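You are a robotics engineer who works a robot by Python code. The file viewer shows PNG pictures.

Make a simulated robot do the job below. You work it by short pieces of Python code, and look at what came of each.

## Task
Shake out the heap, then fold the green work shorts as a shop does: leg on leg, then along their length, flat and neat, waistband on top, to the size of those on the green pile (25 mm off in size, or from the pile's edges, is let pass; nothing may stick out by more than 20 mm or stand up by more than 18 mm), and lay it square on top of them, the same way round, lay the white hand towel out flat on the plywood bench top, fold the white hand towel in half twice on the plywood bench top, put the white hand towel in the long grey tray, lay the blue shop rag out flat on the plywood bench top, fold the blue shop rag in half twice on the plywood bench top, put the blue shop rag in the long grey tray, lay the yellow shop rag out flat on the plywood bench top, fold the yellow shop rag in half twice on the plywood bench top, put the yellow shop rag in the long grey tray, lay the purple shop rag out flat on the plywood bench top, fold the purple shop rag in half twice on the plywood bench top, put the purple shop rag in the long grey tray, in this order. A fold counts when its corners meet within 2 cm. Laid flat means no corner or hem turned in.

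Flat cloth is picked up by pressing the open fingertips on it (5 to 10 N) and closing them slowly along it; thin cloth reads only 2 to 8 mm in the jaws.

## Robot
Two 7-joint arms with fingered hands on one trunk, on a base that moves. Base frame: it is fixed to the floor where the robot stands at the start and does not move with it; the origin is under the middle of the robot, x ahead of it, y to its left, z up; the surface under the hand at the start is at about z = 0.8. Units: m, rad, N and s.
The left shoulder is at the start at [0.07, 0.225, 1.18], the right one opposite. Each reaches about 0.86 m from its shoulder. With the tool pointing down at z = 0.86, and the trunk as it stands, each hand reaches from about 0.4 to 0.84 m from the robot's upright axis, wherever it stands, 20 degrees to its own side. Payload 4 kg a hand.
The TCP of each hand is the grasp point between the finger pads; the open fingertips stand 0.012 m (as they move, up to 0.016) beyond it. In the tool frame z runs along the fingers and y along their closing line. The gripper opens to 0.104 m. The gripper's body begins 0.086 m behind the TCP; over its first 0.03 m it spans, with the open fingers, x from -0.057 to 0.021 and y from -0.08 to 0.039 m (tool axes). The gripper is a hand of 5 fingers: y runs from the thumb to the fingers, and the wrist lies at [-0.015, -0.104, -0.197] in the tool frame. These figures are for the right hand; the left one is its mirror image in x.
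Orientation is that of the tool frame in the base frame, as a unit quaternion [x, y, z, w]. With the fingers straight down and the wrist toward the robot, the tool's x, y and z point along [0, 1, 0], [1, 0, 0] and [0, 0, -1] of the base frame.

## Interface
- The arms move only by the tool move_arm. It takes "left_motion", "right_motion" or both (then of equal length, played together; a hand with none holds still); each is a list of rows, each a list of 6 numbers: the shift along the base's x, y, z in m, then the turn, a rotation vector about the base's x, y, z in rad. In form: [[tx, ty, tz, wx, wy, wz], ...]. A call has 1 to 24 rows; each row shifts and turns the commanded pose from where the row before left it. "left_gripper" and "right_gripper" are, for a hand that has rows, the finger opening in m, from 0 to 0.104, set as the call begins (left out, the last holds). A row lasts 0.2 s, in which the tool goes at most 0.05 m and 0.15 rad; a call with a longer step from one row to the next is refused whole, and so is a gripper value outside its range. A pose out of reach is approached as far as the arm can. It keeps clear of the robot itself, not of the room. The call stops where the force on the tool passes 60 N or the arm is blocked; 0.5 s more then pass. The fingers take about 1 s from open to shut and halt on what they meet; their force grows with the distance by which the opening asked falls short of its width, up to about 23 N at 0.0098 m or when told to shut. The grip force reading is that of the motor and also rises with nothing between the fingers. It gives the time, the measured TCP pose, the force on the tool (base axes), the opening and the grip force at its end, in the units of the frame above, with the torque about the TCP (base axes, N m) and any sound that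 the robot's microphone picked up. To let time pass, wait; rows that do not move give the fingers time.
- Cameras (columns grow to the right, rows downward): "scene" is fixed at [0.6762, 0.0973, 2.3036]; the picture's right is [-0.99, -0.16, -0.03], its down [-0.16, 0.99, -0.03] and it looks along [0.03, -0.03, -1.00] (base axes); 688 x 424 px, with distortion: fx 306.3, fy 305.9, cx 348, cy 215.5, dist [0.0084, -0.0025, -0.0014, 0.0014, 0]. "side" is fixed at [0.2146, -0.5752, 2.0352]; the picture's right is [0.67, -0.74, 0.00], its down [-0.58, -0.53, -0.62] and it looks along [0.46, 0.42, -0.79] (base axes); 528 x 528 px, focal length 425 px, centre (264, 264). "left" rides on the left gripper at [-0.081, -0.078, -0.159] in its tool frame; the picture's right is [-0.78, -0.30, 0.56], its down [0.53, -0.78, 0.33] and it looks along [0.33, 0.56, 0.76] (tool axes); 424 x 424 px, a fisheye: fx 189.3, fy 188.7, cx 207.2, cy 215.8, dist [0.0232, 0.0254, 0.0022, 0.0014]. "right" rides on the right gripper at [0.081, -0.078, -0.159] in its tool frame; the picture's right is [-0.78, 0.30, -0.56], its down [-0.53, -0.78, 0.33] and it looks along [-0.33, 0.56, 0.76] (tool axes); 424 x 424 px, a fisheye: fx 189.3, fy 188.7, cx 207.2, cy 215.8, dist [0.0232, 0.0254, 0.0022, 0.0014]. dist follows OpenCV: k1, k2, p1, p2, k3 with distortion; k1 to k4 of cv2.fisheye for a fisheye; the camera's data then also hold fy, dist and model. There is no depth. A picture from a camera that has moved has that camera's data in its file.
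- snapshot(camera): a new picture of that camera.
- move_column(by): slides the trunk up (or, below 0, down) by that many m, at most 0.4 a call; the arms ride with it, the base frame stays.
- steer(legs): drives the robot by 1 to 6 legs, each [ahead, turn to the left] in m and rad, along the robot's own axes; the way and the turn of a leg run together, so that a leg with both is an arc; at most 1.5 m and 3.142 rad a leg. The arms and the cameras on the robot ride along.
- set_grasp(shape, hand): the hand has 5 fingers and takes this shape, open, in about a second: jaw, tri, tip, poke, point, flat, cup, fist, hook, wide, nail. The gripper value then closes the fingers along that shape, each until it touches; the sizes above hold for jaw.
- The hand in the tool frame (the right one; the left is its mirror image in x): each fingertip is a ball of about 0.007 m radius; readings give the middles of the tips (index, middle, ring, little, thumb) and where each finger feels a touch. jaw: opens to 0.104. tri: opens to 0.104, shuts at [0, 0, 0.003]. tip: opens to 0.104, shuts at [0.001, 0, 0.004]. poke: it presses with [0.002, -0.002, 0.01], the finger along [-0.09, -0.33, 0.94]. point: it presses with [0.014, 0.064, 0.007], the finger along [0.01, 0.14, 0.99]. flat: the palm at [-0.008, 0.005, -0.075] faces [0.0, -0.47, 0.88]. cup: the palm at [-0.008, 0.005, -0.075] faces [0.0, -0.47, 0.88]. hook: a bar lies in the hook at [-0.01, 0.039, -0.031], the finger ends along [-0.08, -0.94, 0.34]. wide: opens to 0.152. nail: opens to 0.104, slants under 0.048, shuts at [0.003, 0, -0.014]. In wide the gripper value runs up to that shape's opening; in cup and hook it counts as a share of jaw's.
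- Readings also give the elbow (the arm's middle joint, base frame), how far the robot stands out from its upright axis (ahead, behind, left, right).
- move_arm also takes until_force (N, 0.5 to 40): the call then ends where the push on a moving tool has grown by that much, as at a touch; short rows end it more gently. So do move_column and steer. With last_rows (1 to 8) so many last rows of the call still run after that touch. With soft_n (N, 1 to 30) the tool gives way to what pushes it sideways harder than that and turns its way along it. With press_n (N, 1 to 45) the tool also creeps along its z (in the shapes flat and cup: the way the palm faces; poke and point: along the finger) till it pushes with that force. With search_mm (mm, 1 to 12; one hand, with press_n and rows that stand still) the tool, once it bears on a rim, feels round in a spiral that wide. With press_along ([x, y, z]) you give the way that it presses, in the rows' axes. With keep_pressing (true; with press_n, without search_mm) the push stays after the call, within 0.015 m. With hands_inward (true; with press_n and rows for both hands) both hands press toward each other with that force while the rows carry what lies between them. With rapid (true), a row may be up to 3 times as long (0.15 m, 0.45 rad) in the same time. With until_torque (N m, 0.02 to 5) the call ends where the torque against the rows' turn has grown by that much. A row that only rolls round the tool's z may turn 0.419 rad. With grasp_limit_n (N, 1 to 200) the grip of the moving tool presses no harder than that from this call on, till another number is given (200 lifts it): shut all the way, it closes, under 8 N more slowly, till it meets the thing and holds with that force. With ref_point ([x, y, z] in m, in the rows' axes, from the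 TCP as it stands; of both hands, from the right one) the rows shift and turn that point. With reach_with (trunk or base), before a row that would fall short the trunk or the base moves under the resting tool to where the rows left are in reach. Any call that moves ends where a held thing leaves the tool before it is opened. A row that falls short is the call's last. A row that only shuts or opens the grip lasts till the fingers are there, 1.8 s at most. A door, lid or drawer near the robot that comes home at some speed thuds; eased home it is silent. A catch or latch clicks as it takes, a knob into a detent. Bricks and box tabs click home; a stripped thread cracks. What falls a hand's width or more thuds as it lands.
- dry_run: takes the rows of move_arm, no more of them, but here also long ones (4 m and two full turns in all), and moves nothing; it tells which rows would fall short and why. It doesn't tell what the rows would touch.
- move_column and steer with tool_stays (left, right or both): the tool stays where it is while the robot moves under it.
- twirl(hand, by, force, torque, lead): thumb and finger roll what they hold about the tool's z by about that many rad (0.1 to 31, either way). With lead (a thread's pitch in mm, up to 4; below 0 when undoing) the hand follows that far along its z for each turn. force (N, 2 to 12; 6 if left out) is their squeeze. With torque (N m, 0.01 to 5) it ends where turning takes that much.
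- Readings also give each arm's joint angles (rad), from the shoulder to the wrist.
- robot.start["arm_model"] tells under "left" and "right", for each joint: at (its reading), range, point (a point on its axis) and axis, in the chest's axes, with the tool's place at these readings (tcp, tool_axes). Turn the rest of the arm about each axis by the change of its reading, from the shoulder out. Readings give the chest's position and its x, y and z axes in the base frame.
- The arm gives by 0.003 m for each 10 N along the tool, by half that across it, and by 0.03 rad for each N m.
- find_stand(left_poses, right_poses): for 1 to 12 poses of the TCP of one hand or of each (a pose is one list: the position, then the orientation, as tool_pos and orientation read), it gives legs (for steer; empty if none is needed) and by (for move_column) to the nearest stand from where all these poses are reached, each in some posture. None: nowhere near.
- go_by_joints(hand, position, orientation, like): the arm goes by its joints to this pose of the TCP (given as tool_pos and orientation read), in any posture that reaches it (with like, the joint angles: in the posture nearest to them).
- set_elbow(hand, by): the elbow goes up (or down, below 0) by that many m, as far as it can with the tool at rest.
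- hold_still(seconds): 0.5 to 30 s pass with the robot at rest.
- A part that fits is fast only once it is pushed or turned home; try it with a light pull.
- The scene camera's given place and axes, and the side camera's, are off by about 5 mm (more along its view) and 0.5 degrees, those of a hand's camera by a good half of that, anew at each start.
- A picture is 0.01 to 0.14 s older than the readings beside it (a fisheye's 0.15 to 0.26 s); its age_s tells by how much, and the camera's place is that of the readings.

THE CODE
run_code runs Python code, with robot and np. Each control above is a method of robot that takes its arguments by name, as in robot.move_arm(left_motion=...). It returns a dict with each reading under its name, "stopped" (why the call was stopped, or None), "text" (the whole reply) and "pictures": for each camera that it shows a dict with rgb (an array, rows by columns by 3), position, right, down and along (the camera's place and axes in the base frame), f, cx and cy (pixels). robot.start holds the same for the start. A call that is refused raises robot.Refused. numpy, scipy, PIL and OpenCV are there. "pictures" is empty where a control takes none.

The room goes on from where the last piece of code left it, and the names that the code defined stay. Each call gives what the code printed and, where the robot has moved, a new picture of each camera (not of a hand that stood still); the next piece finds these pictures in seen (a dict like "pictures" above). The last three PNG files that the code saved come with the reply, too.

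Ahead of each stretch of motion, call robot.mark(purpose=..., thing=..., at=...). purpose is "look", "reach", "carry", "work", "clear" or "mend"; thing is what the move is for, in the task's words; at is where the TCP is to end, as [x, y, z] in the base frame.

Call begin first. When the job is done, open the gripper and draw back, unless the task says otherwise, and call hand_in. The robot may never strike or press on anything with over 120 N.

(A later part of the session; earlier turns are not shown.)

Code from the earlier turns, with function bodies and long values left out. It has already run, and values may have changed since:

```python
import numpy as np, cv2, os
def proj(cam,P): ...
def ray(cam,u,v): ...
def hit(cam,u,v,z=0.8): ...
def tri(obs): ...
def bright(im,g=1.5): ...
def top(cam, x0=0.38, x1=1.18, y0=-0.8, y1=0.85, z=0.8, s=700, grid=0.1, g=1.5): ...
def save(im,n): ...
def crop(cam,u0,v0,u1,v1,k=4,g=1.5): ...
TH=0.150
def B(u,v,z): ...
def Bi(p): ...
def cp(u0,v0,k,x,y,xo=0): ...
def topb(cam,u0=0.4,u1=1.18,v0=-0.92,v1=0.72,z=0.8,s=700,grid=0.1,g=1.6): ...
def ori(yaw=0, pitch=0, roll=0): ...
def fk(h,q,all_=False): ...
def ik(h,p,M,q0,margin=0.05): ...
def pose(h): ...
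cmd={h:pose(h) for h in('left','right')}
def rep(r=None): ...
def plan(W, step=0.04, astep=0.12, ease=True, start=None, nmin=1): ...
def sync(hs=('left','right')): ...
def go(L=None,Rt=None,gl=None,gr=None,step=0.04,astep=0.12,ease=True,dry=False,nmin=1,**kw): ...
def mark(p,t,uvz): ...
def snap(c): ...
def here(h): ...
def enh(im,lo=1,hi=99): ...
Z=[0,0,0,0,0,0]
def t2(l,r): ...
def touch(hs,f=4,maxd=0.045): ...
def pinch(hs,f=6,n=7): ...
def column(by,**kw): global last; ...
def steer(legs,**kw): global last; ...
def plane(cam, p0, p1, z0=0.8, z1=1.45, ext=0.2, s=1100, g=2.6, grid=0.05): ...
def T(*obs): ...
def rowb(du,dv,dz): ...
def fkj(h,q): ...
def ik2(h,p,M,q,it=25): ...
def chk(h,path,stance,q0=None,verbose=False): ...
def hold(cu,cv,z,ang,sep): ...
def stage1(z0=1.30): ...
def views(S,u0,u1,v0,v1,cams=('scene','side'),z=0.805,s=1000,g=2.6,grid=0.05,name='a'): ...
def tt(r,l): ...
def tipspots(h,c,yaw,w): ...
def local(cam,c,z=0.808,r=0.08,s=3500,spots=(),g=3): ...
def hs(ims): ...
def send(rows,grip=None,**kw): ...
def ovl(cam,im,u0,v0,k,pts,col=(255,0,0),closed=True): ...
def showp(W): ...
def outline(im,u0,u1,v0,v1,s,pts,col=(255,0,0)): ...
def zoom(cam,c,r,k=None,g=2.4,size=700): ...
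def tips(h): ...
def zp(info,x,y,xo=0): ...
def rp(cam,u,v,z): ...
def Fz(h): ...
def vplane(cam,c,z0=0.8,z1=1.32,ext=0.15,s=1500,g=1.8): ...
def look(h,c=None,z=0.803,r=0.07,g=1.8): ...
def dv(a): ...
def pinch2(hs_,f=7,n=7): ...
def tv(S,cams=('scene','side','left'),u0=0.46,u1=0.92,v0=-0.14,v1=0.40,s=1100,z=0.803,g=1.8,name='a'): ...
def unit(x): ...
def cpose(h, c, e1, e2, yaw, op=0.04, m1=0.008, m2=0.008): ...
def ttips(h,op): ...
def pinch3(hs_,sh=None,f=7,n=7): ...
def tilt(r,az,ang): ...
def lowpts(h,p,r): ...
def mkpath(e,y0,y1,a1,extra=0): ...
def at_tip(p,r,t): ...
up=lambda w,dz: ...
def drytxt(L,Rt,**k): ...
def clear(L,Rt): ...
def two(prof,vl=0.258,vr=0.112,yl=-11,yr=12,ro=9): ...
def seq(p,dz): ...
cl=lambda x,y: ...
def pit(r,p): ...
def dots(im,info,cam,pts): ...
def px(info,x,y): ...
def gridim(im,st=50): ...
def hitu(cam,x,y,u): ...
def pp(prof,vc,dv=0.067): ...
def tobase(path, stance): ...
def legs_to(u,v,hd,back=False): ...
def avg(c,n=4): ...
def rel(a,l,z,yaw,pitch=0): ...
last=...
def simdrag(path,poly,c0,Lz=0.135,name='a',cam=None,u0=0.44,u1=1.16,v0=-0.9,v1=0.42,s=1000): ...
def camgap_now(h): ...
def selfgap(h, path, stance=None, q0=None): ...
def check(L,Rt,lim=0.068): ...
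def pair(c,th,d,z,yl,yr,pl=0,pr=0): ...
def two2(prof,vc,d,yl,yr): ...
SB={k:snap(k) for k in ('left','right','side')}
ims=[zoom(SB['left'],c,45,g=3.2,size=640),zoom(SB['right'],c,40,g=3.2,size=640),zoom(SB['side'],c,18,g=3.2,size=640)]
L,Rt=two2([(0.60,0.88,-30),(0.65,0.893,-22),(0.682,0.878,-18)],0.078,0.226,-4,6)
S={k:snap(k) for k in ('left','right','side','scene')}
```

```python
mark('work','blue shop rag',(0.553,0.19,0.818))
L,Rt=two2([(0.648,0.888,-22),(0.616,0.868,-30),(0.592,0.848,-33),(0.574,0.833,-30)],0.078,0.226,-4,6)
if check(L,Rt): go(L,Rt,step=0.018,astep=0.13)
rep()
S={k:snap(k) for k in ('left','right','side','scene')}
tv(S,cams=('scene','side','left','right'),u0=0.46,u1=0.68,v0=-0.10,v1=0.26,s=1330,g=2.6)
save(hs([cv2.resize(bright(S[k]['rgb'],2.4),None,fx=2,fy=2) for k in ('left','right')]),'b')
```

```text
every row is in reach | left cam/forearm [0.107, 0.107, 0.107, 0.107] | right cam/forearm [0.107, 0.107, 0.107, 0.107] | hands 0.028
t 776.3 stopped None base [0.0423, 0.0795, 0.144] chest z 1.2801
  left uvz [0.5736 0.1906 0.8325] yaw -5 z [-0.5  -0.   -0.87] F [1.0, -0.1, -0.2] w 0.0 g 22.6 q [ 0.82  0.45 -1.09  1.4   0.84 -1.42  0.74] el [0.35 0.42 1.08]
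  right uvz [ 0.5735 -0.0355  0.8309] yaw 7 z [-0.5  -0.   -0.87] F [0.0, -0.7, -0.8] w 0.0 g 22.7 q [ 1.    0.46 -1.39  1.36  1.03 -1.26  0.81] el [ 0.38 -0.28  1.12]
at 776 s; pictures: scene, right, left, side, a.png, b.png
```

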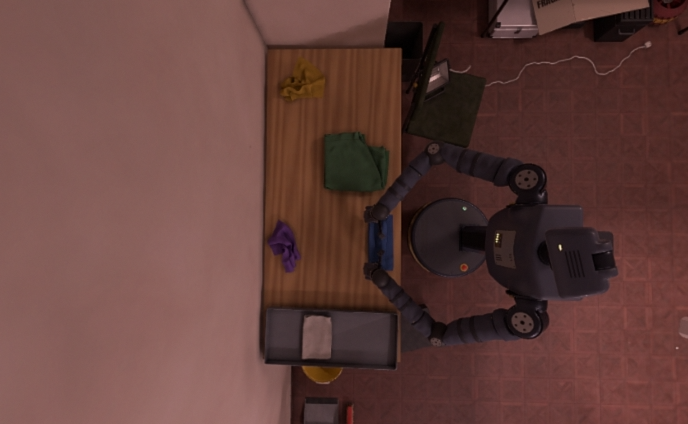

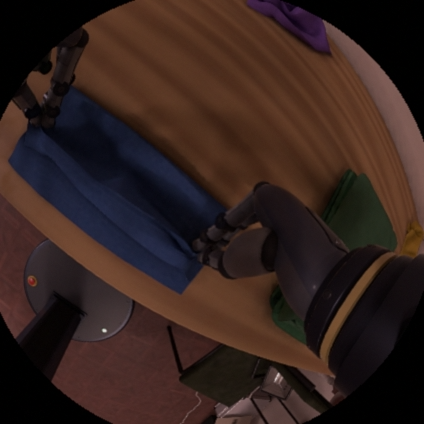

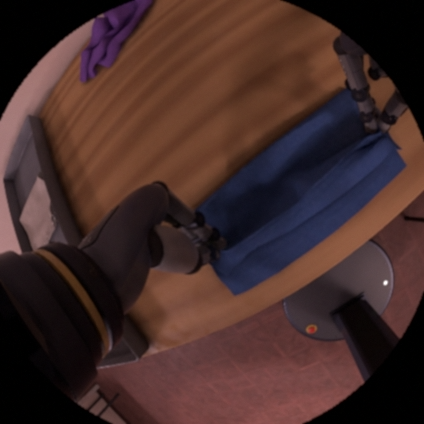

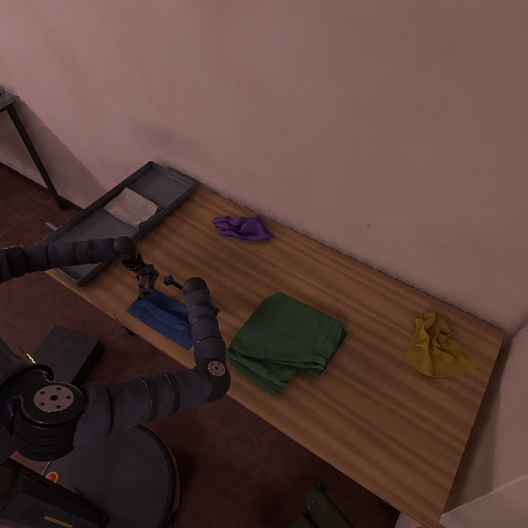

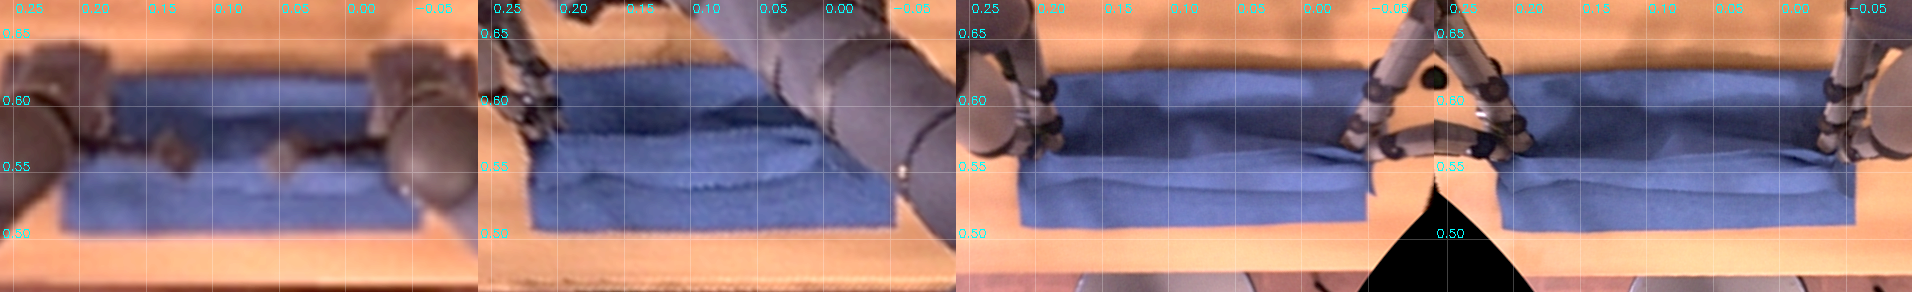

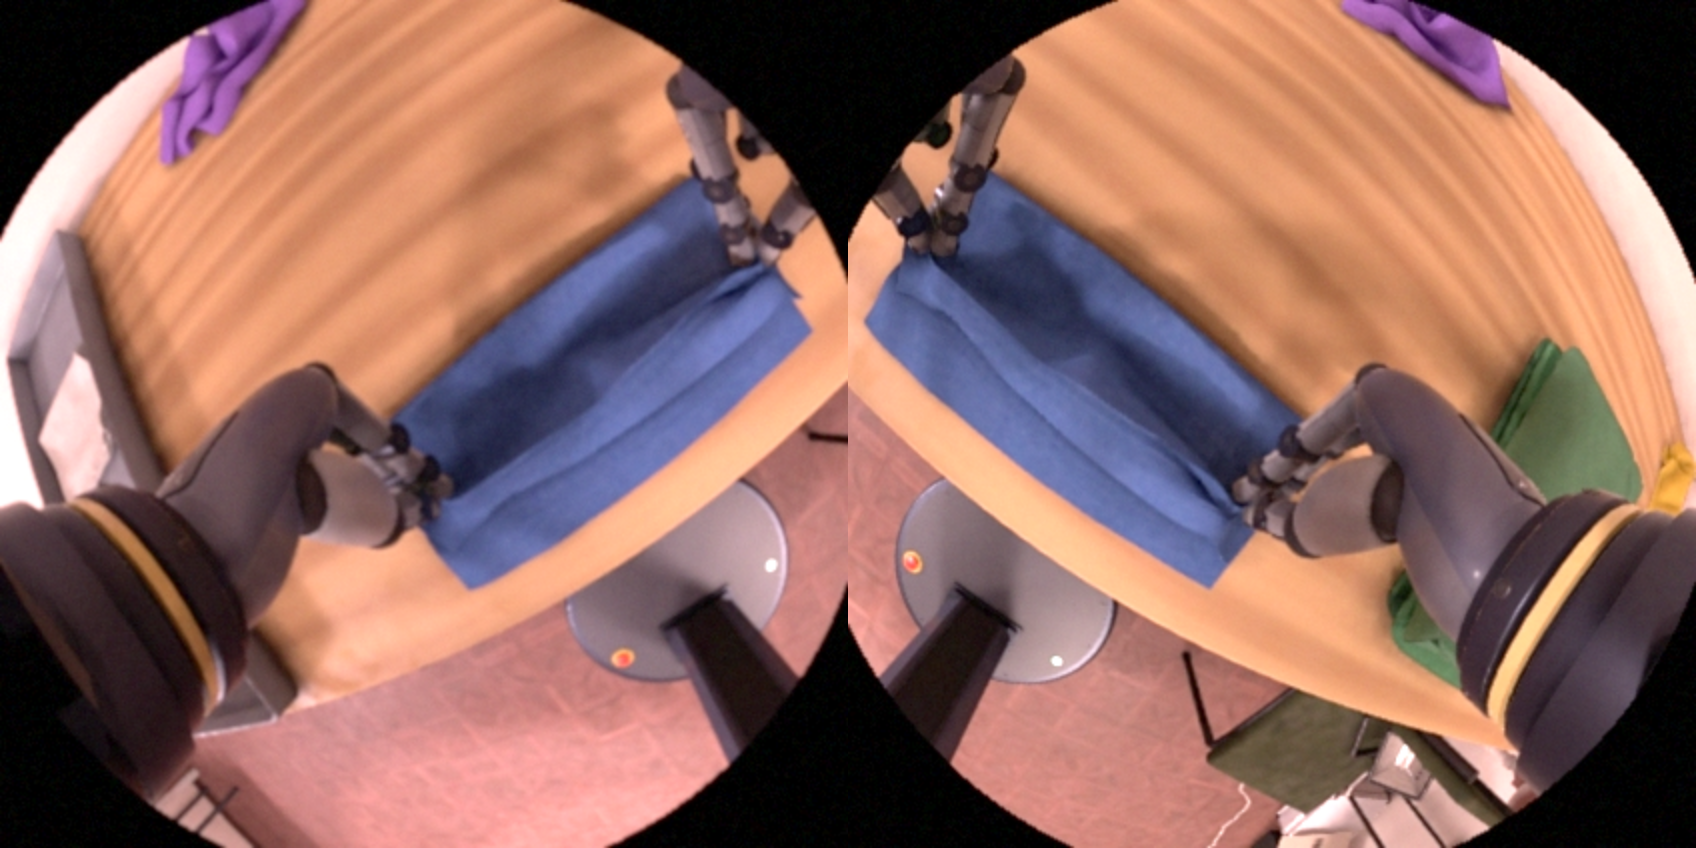

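```python
L,Rt=two2([(0.558,0.834,-34),(0.554,0.819,-22)],0.078,0.228,-4,6)
if check(L,Rt): go(L,Rt,step=0.009,astep=0.08)
rep()
S={k:snap(k) for k in ('left','right','side','scene')}
tv(S,cams=('scene','side','left','right'),u0=0.46,u1=0.68,v0=-0.10,v1=0.26,s=1330,g=2.6)
save(hs([cv2.resize(bright(S[k]['rgb'],2.4),None,fx=2,fy=2) for k in ('left','right')]),'b')
```

```text
every row is in reach | left cam/forearm [0.107, 0.107] | right cam/forearm [0.107, 0.107] | hands 0.029
t 778.1 stopped None base [0.0423, 0.0795, 0.144] chest z 1.2801
  left uvz [0.5532 0.1917 0.8189] yaw -4 z [-0.37  0.   -0.93] F [-0.1, 0.2, 0.0] w 0.0 g 22.9 q [ 0.72  0.53 -1.11  1.58  0.68 -1.34  0.86] el [0.32 0.45 1.07]
  right uvz [ 0.5531 -0.0354  0.8168] yaw 6 z [-0.38  0.   -0.93] F [-0.3, 0.8, -0.6] w 0.0 g 23.3 q [ 0.93  0.54 -1.41  1.54  0.83 -1.19  0.97] el [ 0.35 -0.31  1.11]
at 778 s; pictures: scene, right, left, side, a.png, b.png
```

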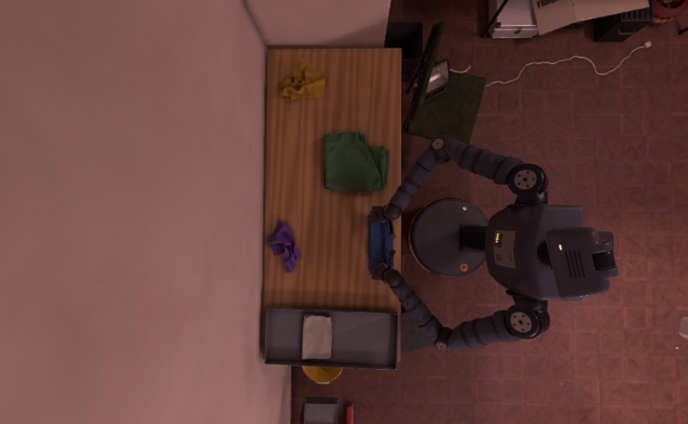

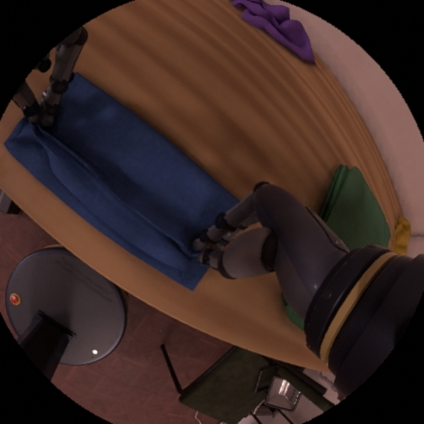

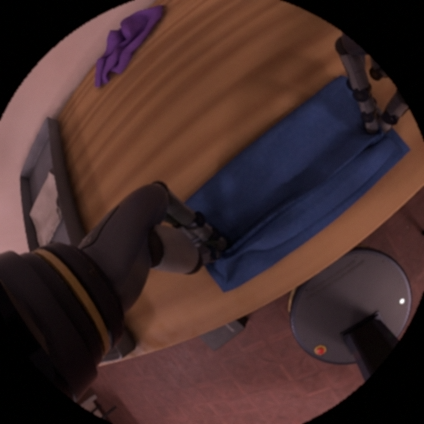

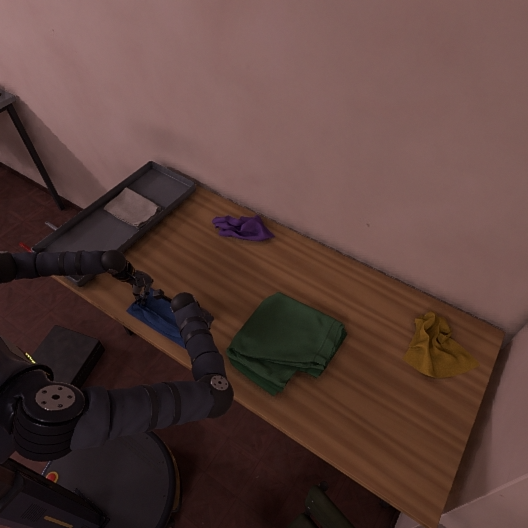

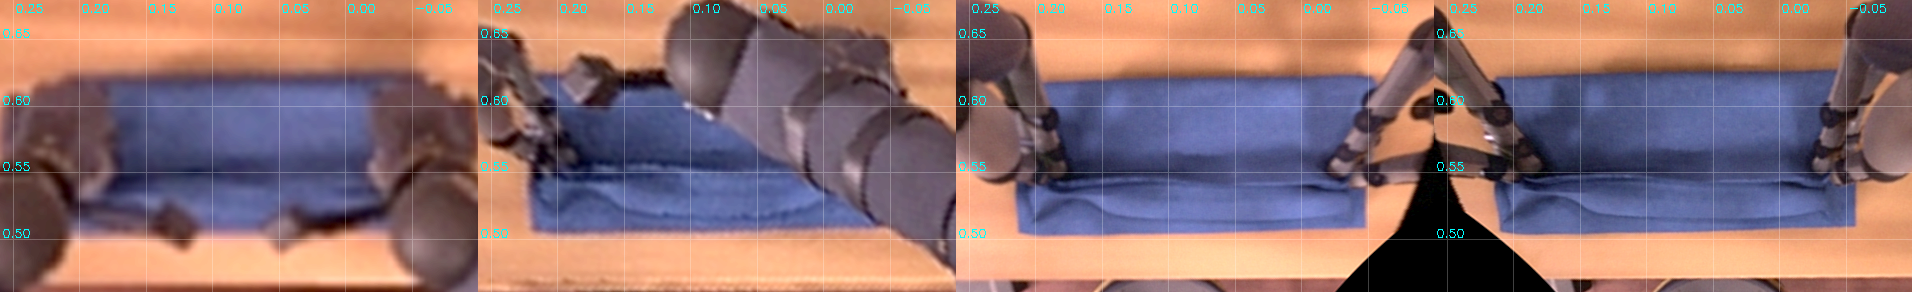

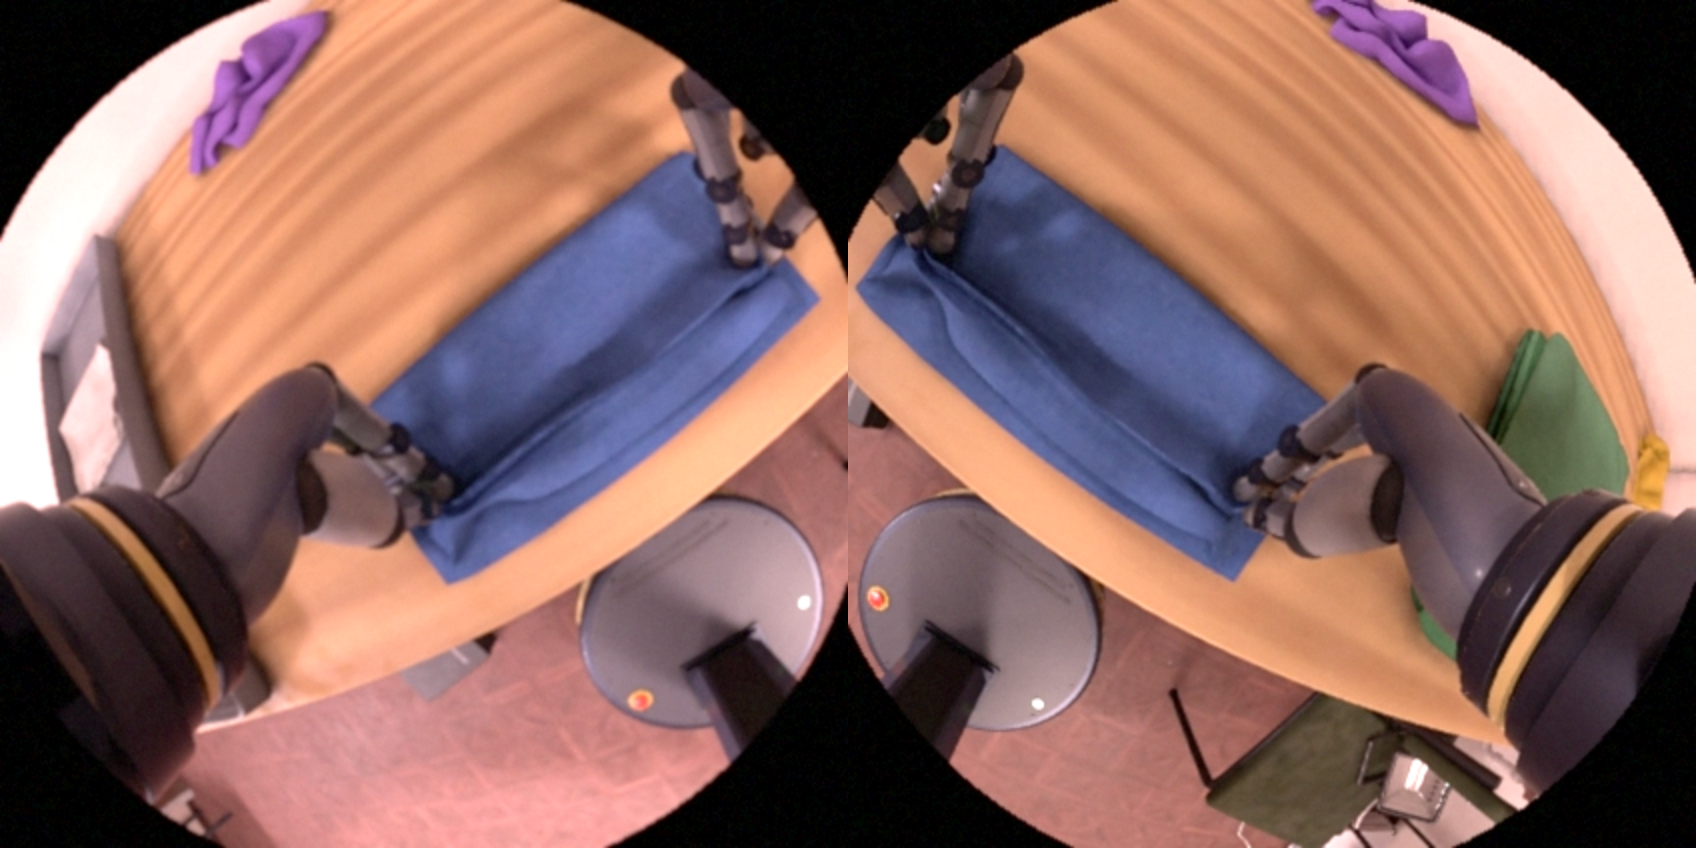

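```python
mark('clear','blue shop rag',(0.56,0.2,0.88))
go([((0.549,0.1925,0.8155),pit(ori(-4),-2))],[((0.549,-0.038,0.8155),pit(ori(6),-2))],step=0.01,astep=0.12)
print(Fz('left'),Fz('right'),tips('left')[[0,1,4],2].round(4),tips('right')[[0,1,4],2].round(4))
send({'left':[rowb(0.004,0.001,-0.0005),rowb(0.004,0,0),Z],'right':[rowb(0.004,-0.001,-0.0005),rowb(0.004,0,0),Z]},{'left':0.036,'right':0.036})
print(Fz('left'),Fz('right'),tips('left')[[0,1,4]].round(4).tolist())
go([((0.557,0.195,0.85),None),((0.555,0.22,0.89),ori(-8))],[((0.557,-0.04,0.85),None),((0.56,-0.035,0.875),ori(25))],step=0.03)
rep()
S={k:snap(k) for k in ('left','right','side','scene')}
tv(S,cams=('scene','side','left','right'),u0=0.46,u1=0.68,v0=-0.10,v1=0.26,s=1330,g=2.6)
save(hs([cv2.resize(bright(S[k]['rgb'],2.4),None,fx=2,fy=2) for k in ('left','right')]),'b')
```

```text
2.0 2.8 [0.8146 0.8139 0.8151] [0.8125 0.8102 0.8121]
-0.2 1.0 [[0.5815, 0.1831, 0.8116], [0.5833, 0.201, 0.811], [0.5306, 0.1956, 0.8144]]
t 781.8 stopped None base [0.0423, 0.0795, 0.144] chest z 1.2796
  left uvz [0.5543 0.2195 0.8906] yaw -8 z [ 0.  0. -1.] F [0.9, 0.7, -0.8] w 0.0371 g 0.1 q [ 0.66  0.76 -1.1   1.98  0.38 -1.24  1.  ] el [0.28 0.51 1.09]
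  right uvz [ 0.5588 -0.0343  0.875 ] yaw 25 z [ 0. -0. -1.] F [-0.1, 0.4, -0.3] w 0.0362 g 0.1 q [ 0.96  0.74 -1.48  1.87  0.53 -0.95  0.91] el [ 0.33 -0.36  1.14]
at 782 s; pictures: scene, right, left, side, a.png, b.png
```

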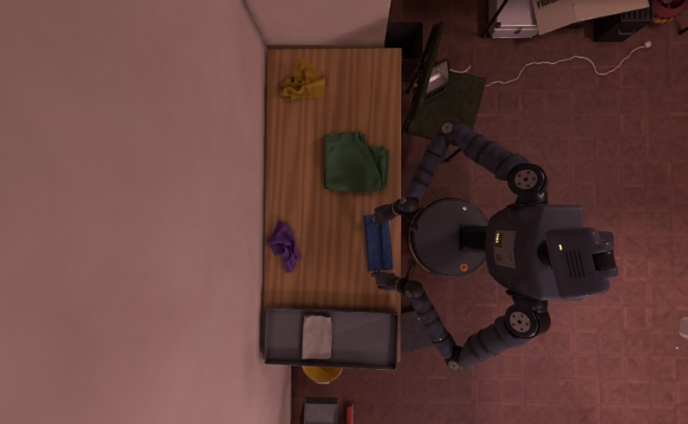

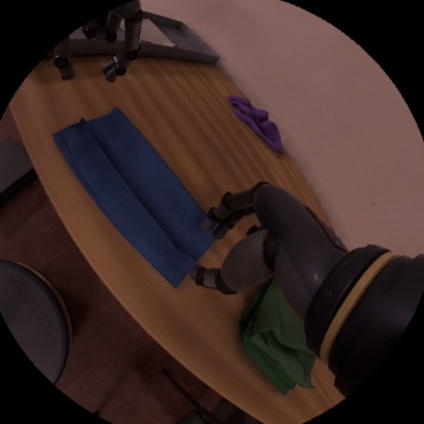

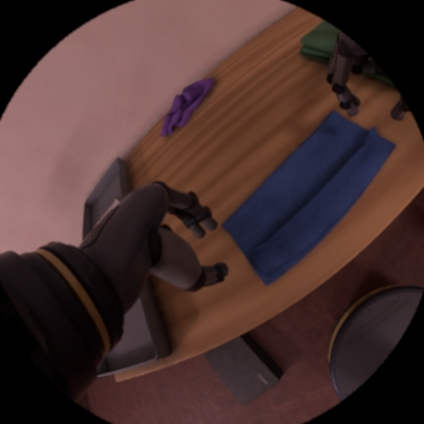

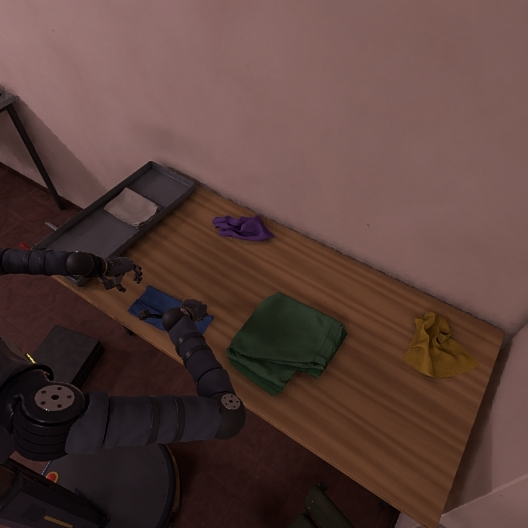

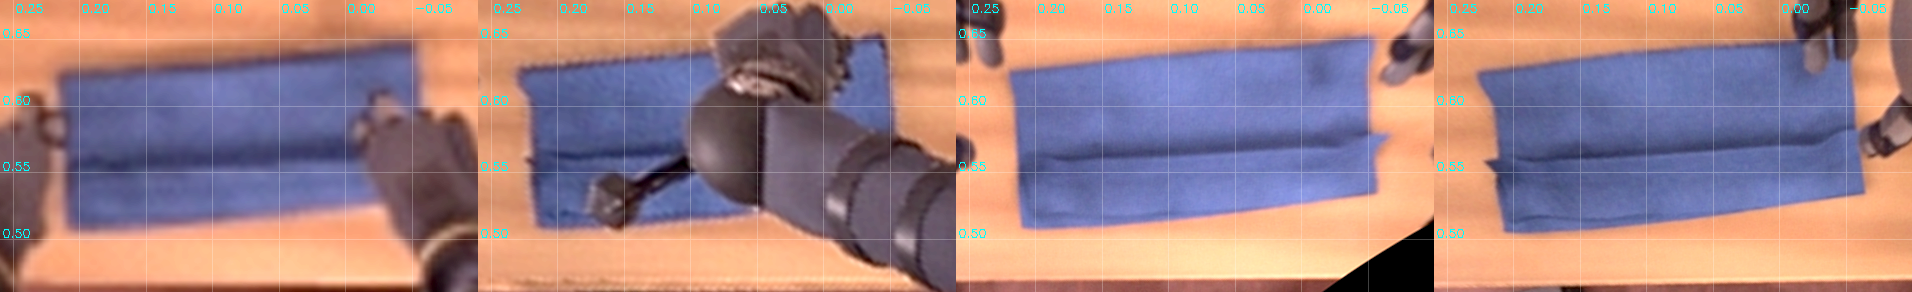

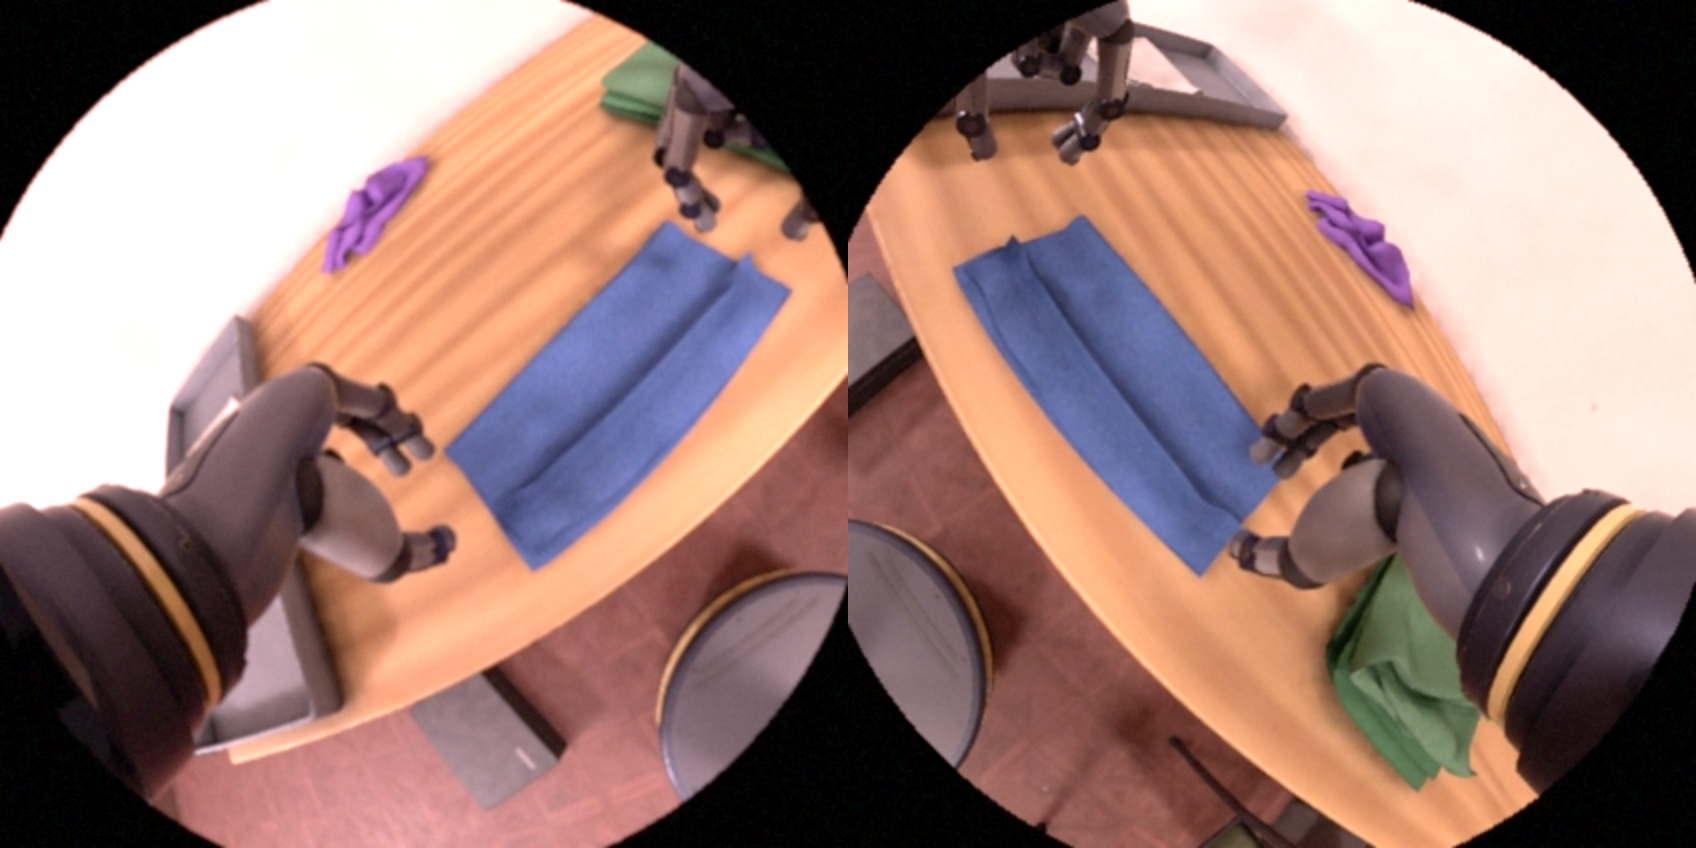

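```python
rV=pit(ori(-4),80)
Rt=[((0.578,0.04,0.87),ori(10)),((0.579,0.079,0.845),ori(2)),((0.579,0.079,0.820),ori(2))]
L=[((0.50,0.24,0.91),pit(ori(-8),15)),((0.43,0.21,0.90),pit(ori(-8),42)),((0.395,0.17,0.85),pit(ori(-6),68))]
print(check(L,Rt))
Rt2=[((0.572,0.079,0.816),ori(44)),((0.562,0.08,0.816),ori(86))]
L2=[((0.385,0.12,0.81),rV),((0.39,0.082,0.795),rV)]
print(check(L+L2,Rt+Rt2))
x,y,h0=last['robot x, y, heading'];c0=Bi([x,y,0]);st=(c0[0],c0[1],np.degrees(h0-TH),last['chest position'][2])
print(chk('left',L+L2+[((0.45,0.082,0.80),rV),((0.50,0.082,0.86),pit(ori(-4),45)),((0.565,0.082,0.92),ori(-4)),((0.67,0.082,0.83),pit(ori(-4),-35))],st,verbose=True))
```

```text
every row is in reach | left cam/forearm [0.107, 0.107, 0.107] | right cam/forearm [0.107, 0.107, 0.107] | hands 0.060
True
every row is in reach | left cam/forearm [0.107, 0.107, 0.107, 0.107, 0.107] | right cam/forearm [0.107, 0.107, 0.107, 0.107, 0.106] | hands 0.060
True
    left [0.5  0.24 0.91] e0.000/0.000 x0.31 m0.24 [ 0.44  0.94 -1.12  2.27 -0.07 -1.18  1.22] el [0.22 0.55 1.09] wr [0.35 0.27 1.07]
    left [0.43 0.21 0.9 ] e0.000/0.000 x0.32 m0.30 [ 0.05  0.85 -1.27  2.22 -1.14 -1.22  1.58] el [0.14 0.53 1.05] wr [0.22 0.24 0.98]
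    left [0.4  0.17 0.85] e0.000/0.000 x0.46 m0.55 [-0.04  0.56 -1.36  1.65 -1.85 -1.46  2.01] el [0.12 0.46 0.99] wr [0.17 0.2  0.83]
    left [0.38 0.12 0.81] e0.000/0.000 x0.56 m0.33 [-0.02  0.26 -1.37  1.14 -2.05 -1.68  2.22] el [0.12 0.36 0.96] wr [0.17 0.14 0.74]
    left [0.39 0.08 0.8 ] e0.000/0.000 x0.59 m0.31 [ 0.    0.12 -1.37  0.95 -2.06 -1.7   2.26] el [0.13 0.32 0.95] wr [0.18 0.1  0.73]
    left [0.45 0.08 0.8 ] e0.000/0.000 x0.59 m0.39 [ 0.09  0.1  -1.33  0.92 -2.01 -1.61  2.29] el [0.16 0.31 0.95] wr [0.24 0.1  0.73]
    left [0.5  0.08 0.86] e0.000/0.000 x0.43 m0.69 [ 0.01  0.29 -1.05  1.78 -1.28 -1.03  1.48] el [0.14 0.37 0.96] wr [0.29 0.1  0.93]
    left [0.56 0.08 0.92] e0.000/0.000 x0.42 m0.43 [ 0.4   0.07 -0.7   1.84 -0.08 -1.58  0.64] el [0.27 0.31 0.98] wr [0.46 0.1  1.12]
    left [0.67 0.08 0.83] e0.004/0.004 x0.64 m0.09 [ 1.14 -0.27 -0.52  0.12  0.41 -1.21  0.29] el [0.42 0.2  1.16] wr [0.69 0.11 1.05]
e0.000/0.000 x0.31 m0.24 | e0.000/0.000 x0.32 m0.30 | e0.000/0.000 x0.46 m0.55 | e0.000/0.000 x0.56 m0.33 | e0.000/0.000 x0.59 m0.31 | e0.000/0.000 x0.59 m0.39 | e0.000/0.000 x0.43 m0.69 | e0.000/0.000 x0.42 m0.43 | e0.004/0.004 x0.64 m0.09
at 782 s; pictures: scene, side
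```

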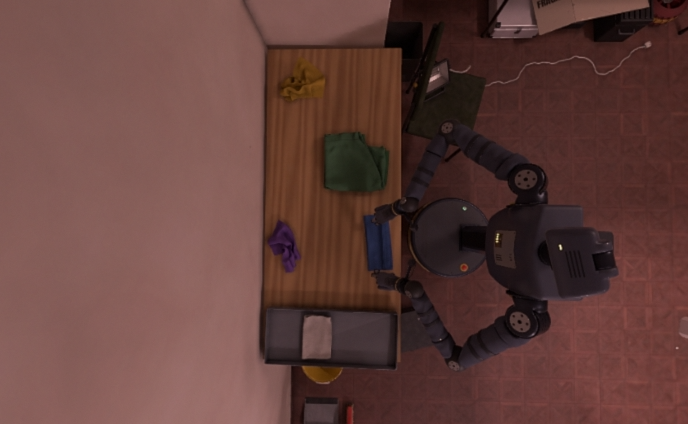

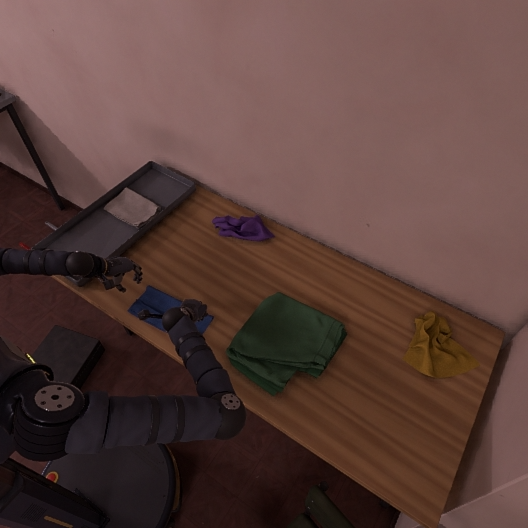

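```python
mark('reach','blue shop rag',(0.579,0.079,0.816))
Rt=[((0.572,0.02,0.878),ori(14)),((0.578,0.065,0.878),ori(5)),((0.579,0.079,0.876),ori(2)),((0.579,0.079,0.874),ori(2))]
L=[((0.50,0.235,0.92),pit(ori(-8),15)),((0.435,0.20,0.925),pit(ori(-8),42)),((0.395,0.15,0.89),pit(ori(-6),68)),((0.388,0.10,0.847),rV)]
if check(L,Rt):
    go(L,Rt,gl=0.05,gr=0.078,step=0.04,astep=0.14)
    column(-0.052)
rep();print(tips('right')[[0,1,4]].round(4).tolist())
save(look('right',c=(0.58,0.08),r=0.09,g=2.6),'a')
```

```text
every row is in reach | left cam/forearm [0.107, 0.107, 0.107, 0.107] | right cam/forearm [0.107, 0.107, 0.107, 0.107] | hands 0.066
t 786.0 stopped None base [0.0423, 0.0795, 0.144] chest z 1.2277
  left uvz [0.3879 0.1006 0.7961] yaw -23 z [ 0.99 -0.   -0.17] F [-0.1, -0.4, -0.4] w 0.0496 g 0.0 q [ 0.04  0.3  -1.47  1.31 -1.98 -1.67  2.06] el [0.14 0.38 0.91]
  right uvz [0.5776 0.0795 0.8209] yaw 2 z [-0.  0. -1.] F [0.5, -0.4, 0.2] w 0.08 g 0.0 q [ 0.93  0.3  -1.44  1.65  0.33 -1.37  1.34] el [ 0.38 -0.23  1.04]
[[0.6237, 0.0902, 0.8171], [0.6242, 0.0722, 0.8172], [0.5303, 0.0772, 0.8183]]
at 786 s; pictures: scene, right, left, side, a.png
```

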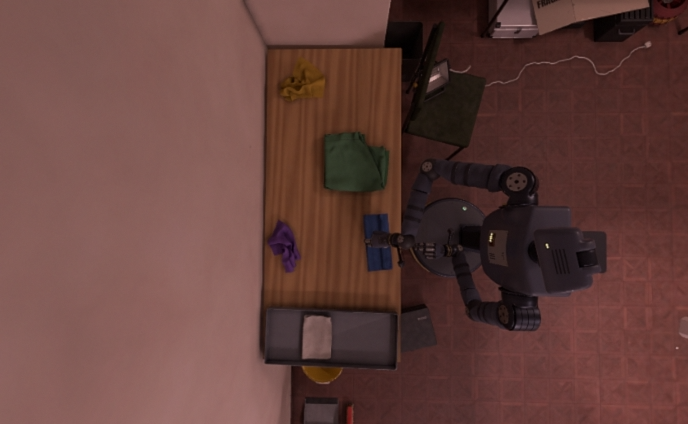

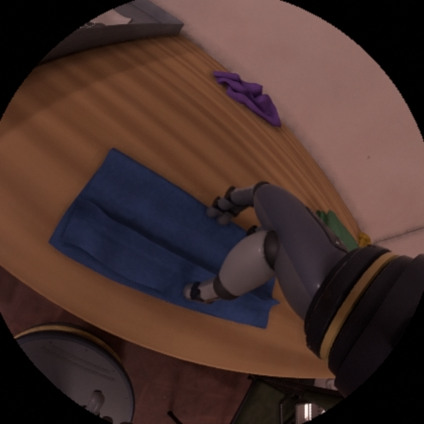

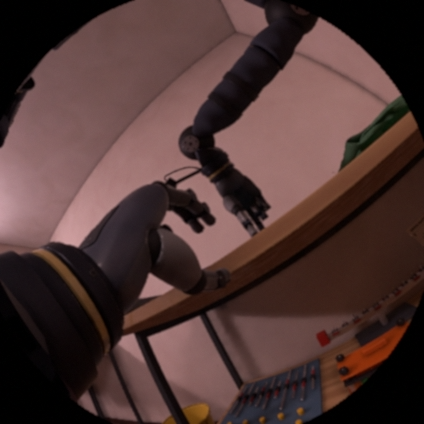

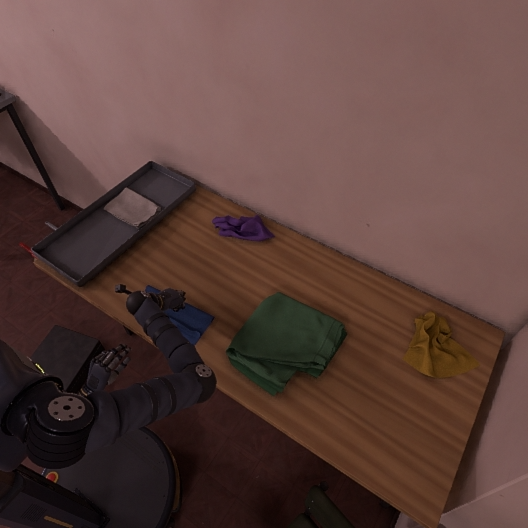

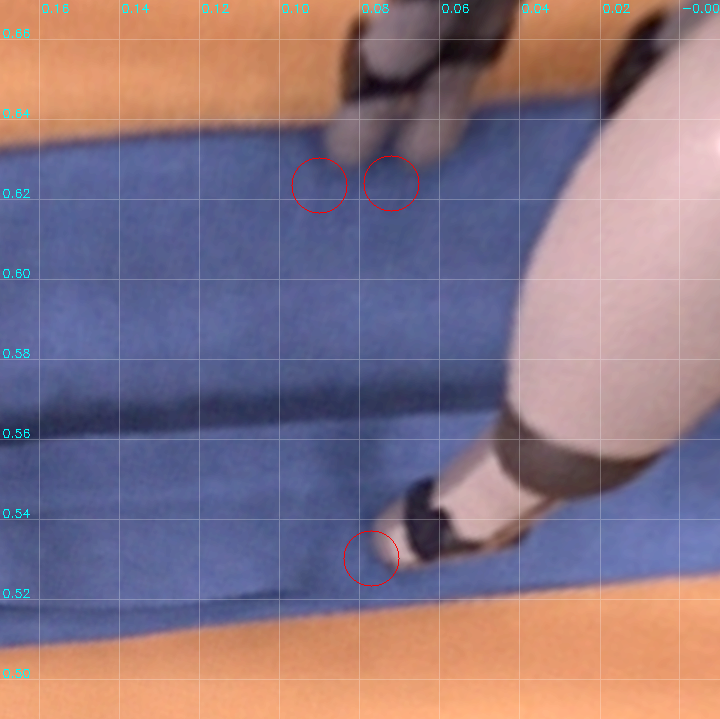

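```python
mark('work','blue shop rag',(0.562,0.10,0.815))
send({'right':[rowb(0,0,-0.005),Z,Z]},press_n=3.5)
z0=Bi(pose('right')[0])[2];print(z0,last.get('right_mean force'),tips('right')[[0,1,4],2].round(4))
cmd['right']=(B(*Bi(cmd['right'][0])[:2],z0),cmd['right'][1])
Rt=[((0.575,0.09,z0),ori(44)),((0.5615,0.10,z0),ori(86))]
if check(None,Rt): go(Rt=Rt,step=0.02,astep=0.12,press_n=3.5)
rep()
S={k:snap(k) for k in ('left','right','side','scene')}
tv(S,cams=('scene','side','right'),u0=0.38,u1=0.74,v0=-0.05,v1=0.25,s=1800,g=2.6)
save(hs([cv2.resize(bright(S[k]['rgb'],2.4),None,fx=2,fy=2) for k in ('left','right')]),'b')
```

```text
0.8129000000000002 [-0.28, -0.11, 2.15] [0.8093 0.8089 0.809 ]
every row is in reach | right cam/forearm [0.107, 0.106] | hands 0.126
t 790.5 stopped None base [0.0423, 0.0795, 0.144] chest z 1.2276
  left uvz [0.3874 0.0991 0.796 ] yaw -23 z [ 0.99 -0.   -0.17] F [0.7, 0.0, 0.1] w 0.0496 g 0.1 q [ 0.04  0.29 -1.47  1.31 -1.98 -1.68  2.06] el [0.14 0.37 0.91]
  right uvz [0.5632 0.0978 0.8118] yaw 86 z [ 0.    0.01 -1.  ] F [0.2, -0.2, 2.7] w 0.0626 g 0.1 q [ 1.14  0.37 -1.61  1.38  1.6  -0.74 -0.66] el [ 0.4  -0.26  1.1 ]
at 791 s; pictures: scene, right, side, a.png, b.png
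```

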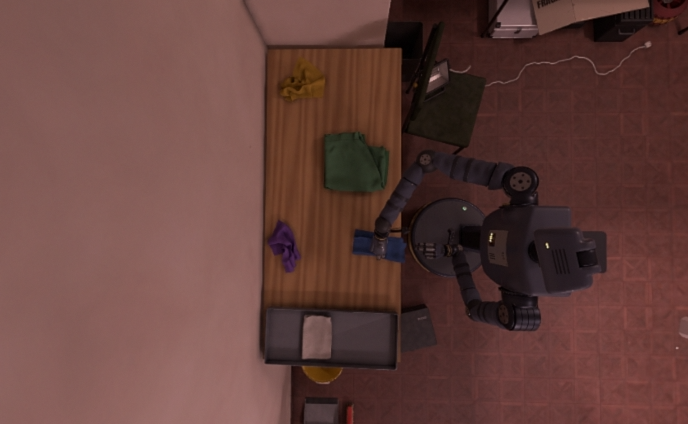

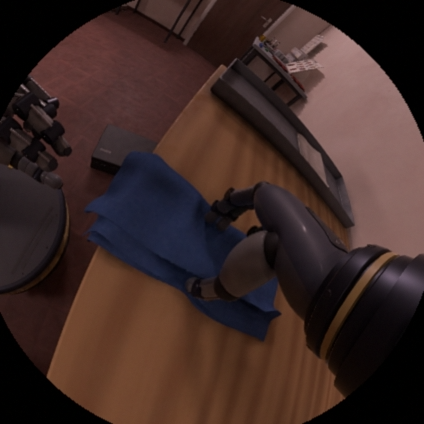

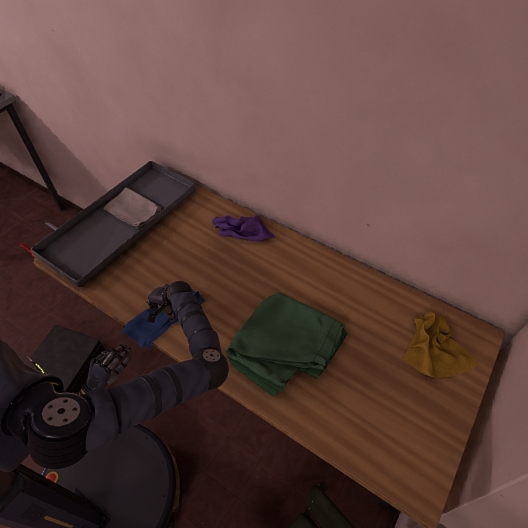

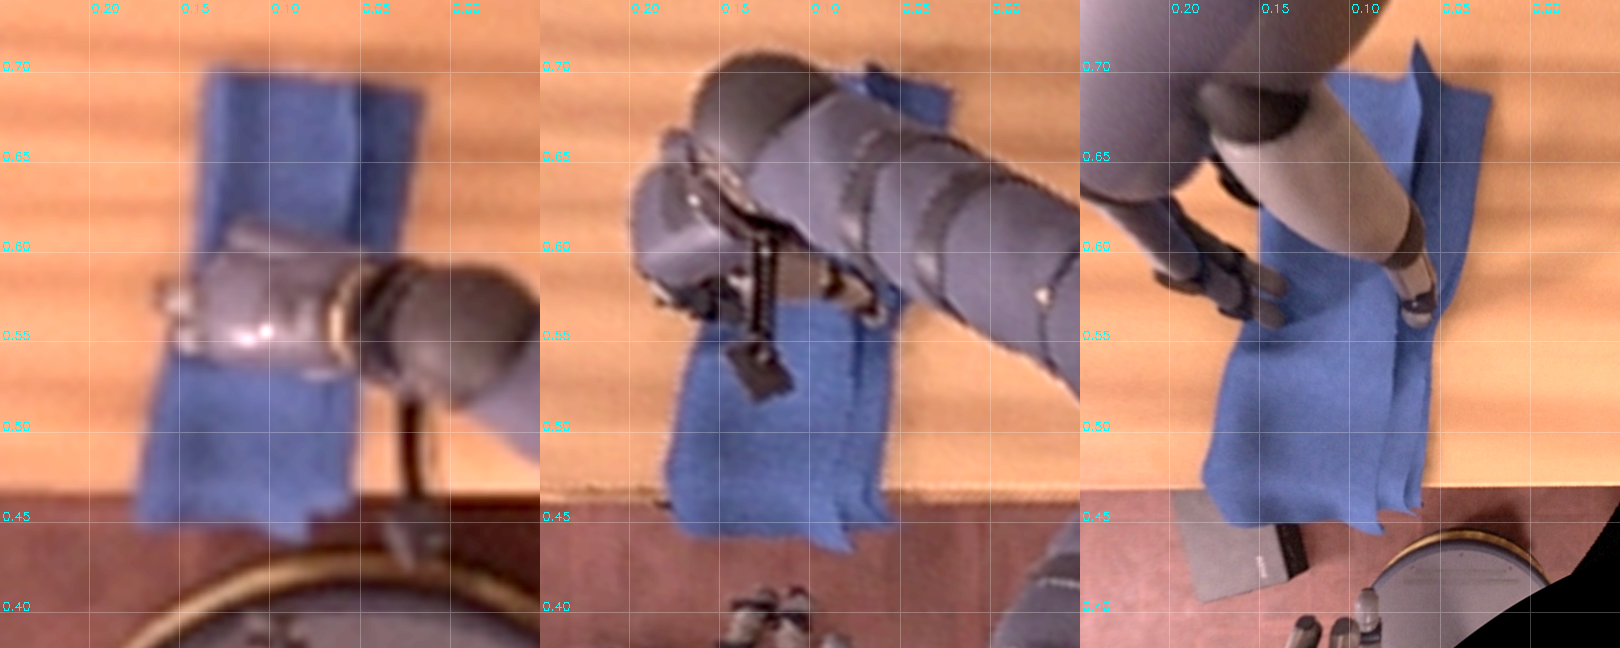

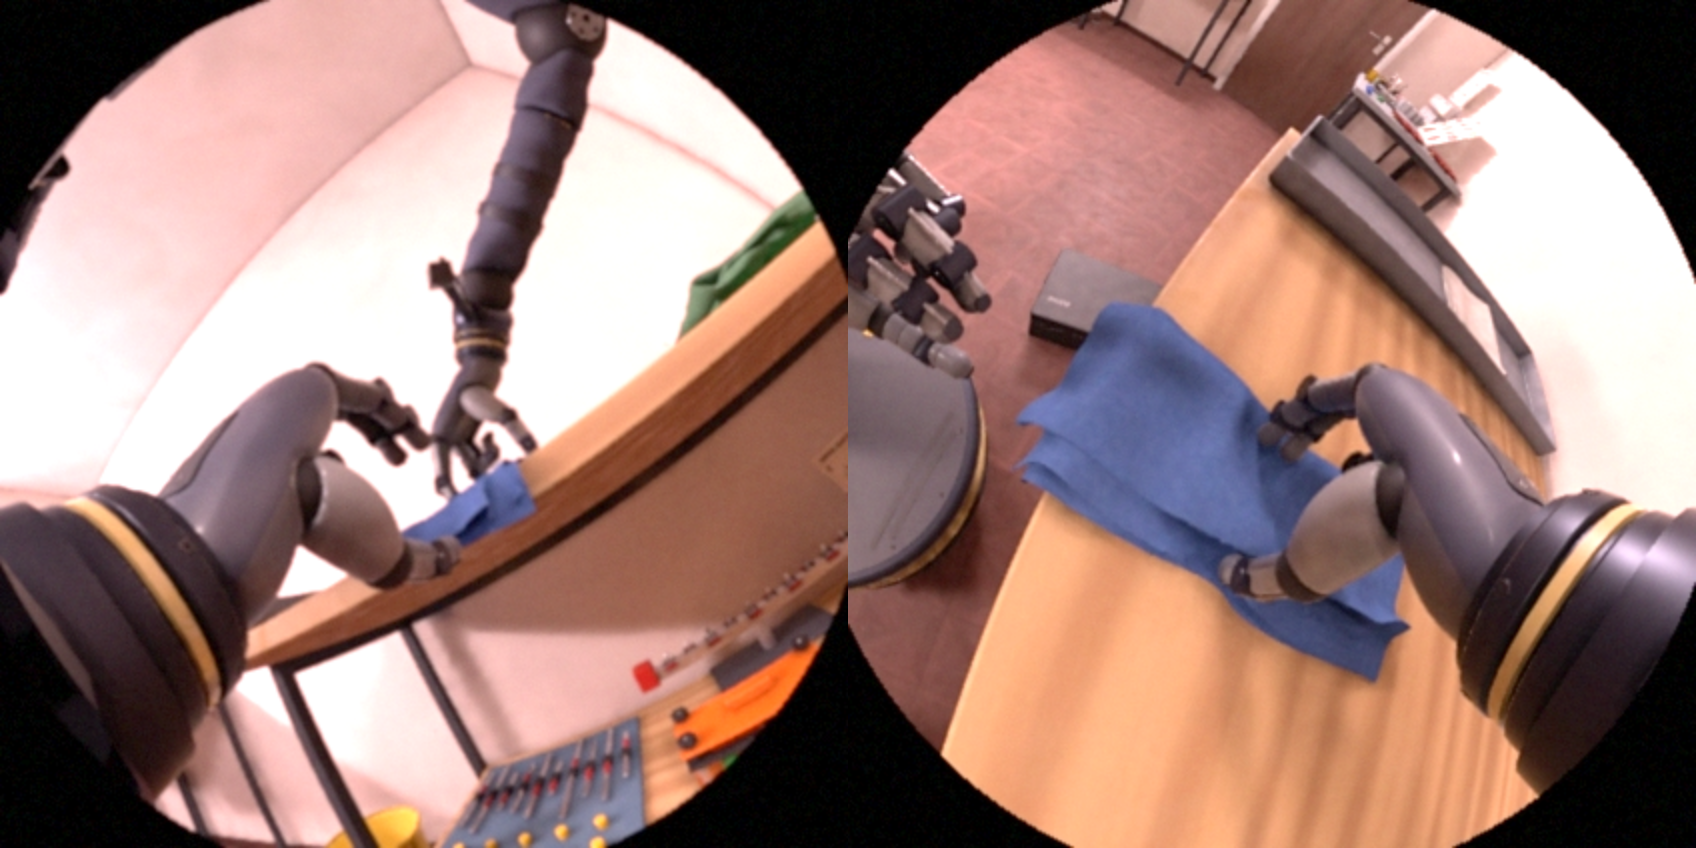

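```python
SB={k:avg(k,3) for k in ('left','right','side')}
c=(0.45,0.11,0.79)
ims=[zoom(SB['left'],c,48,g=3.0,size=640),zoom(SB['right'],c,58,g=3.0,size=640),zoom(SB['side'],c,26,g=3.0,size=640)]
save(hs([gridim(i[0]) for i in ims]),'a')
print(tips('left')[[0,1,4]].round(3))
```

```text
[[0.396 0.088 0.826]
 [0.396 0.105 0.828]
 [0.384 0.102 0.763]]
at 791 s; pictures: a.png
```

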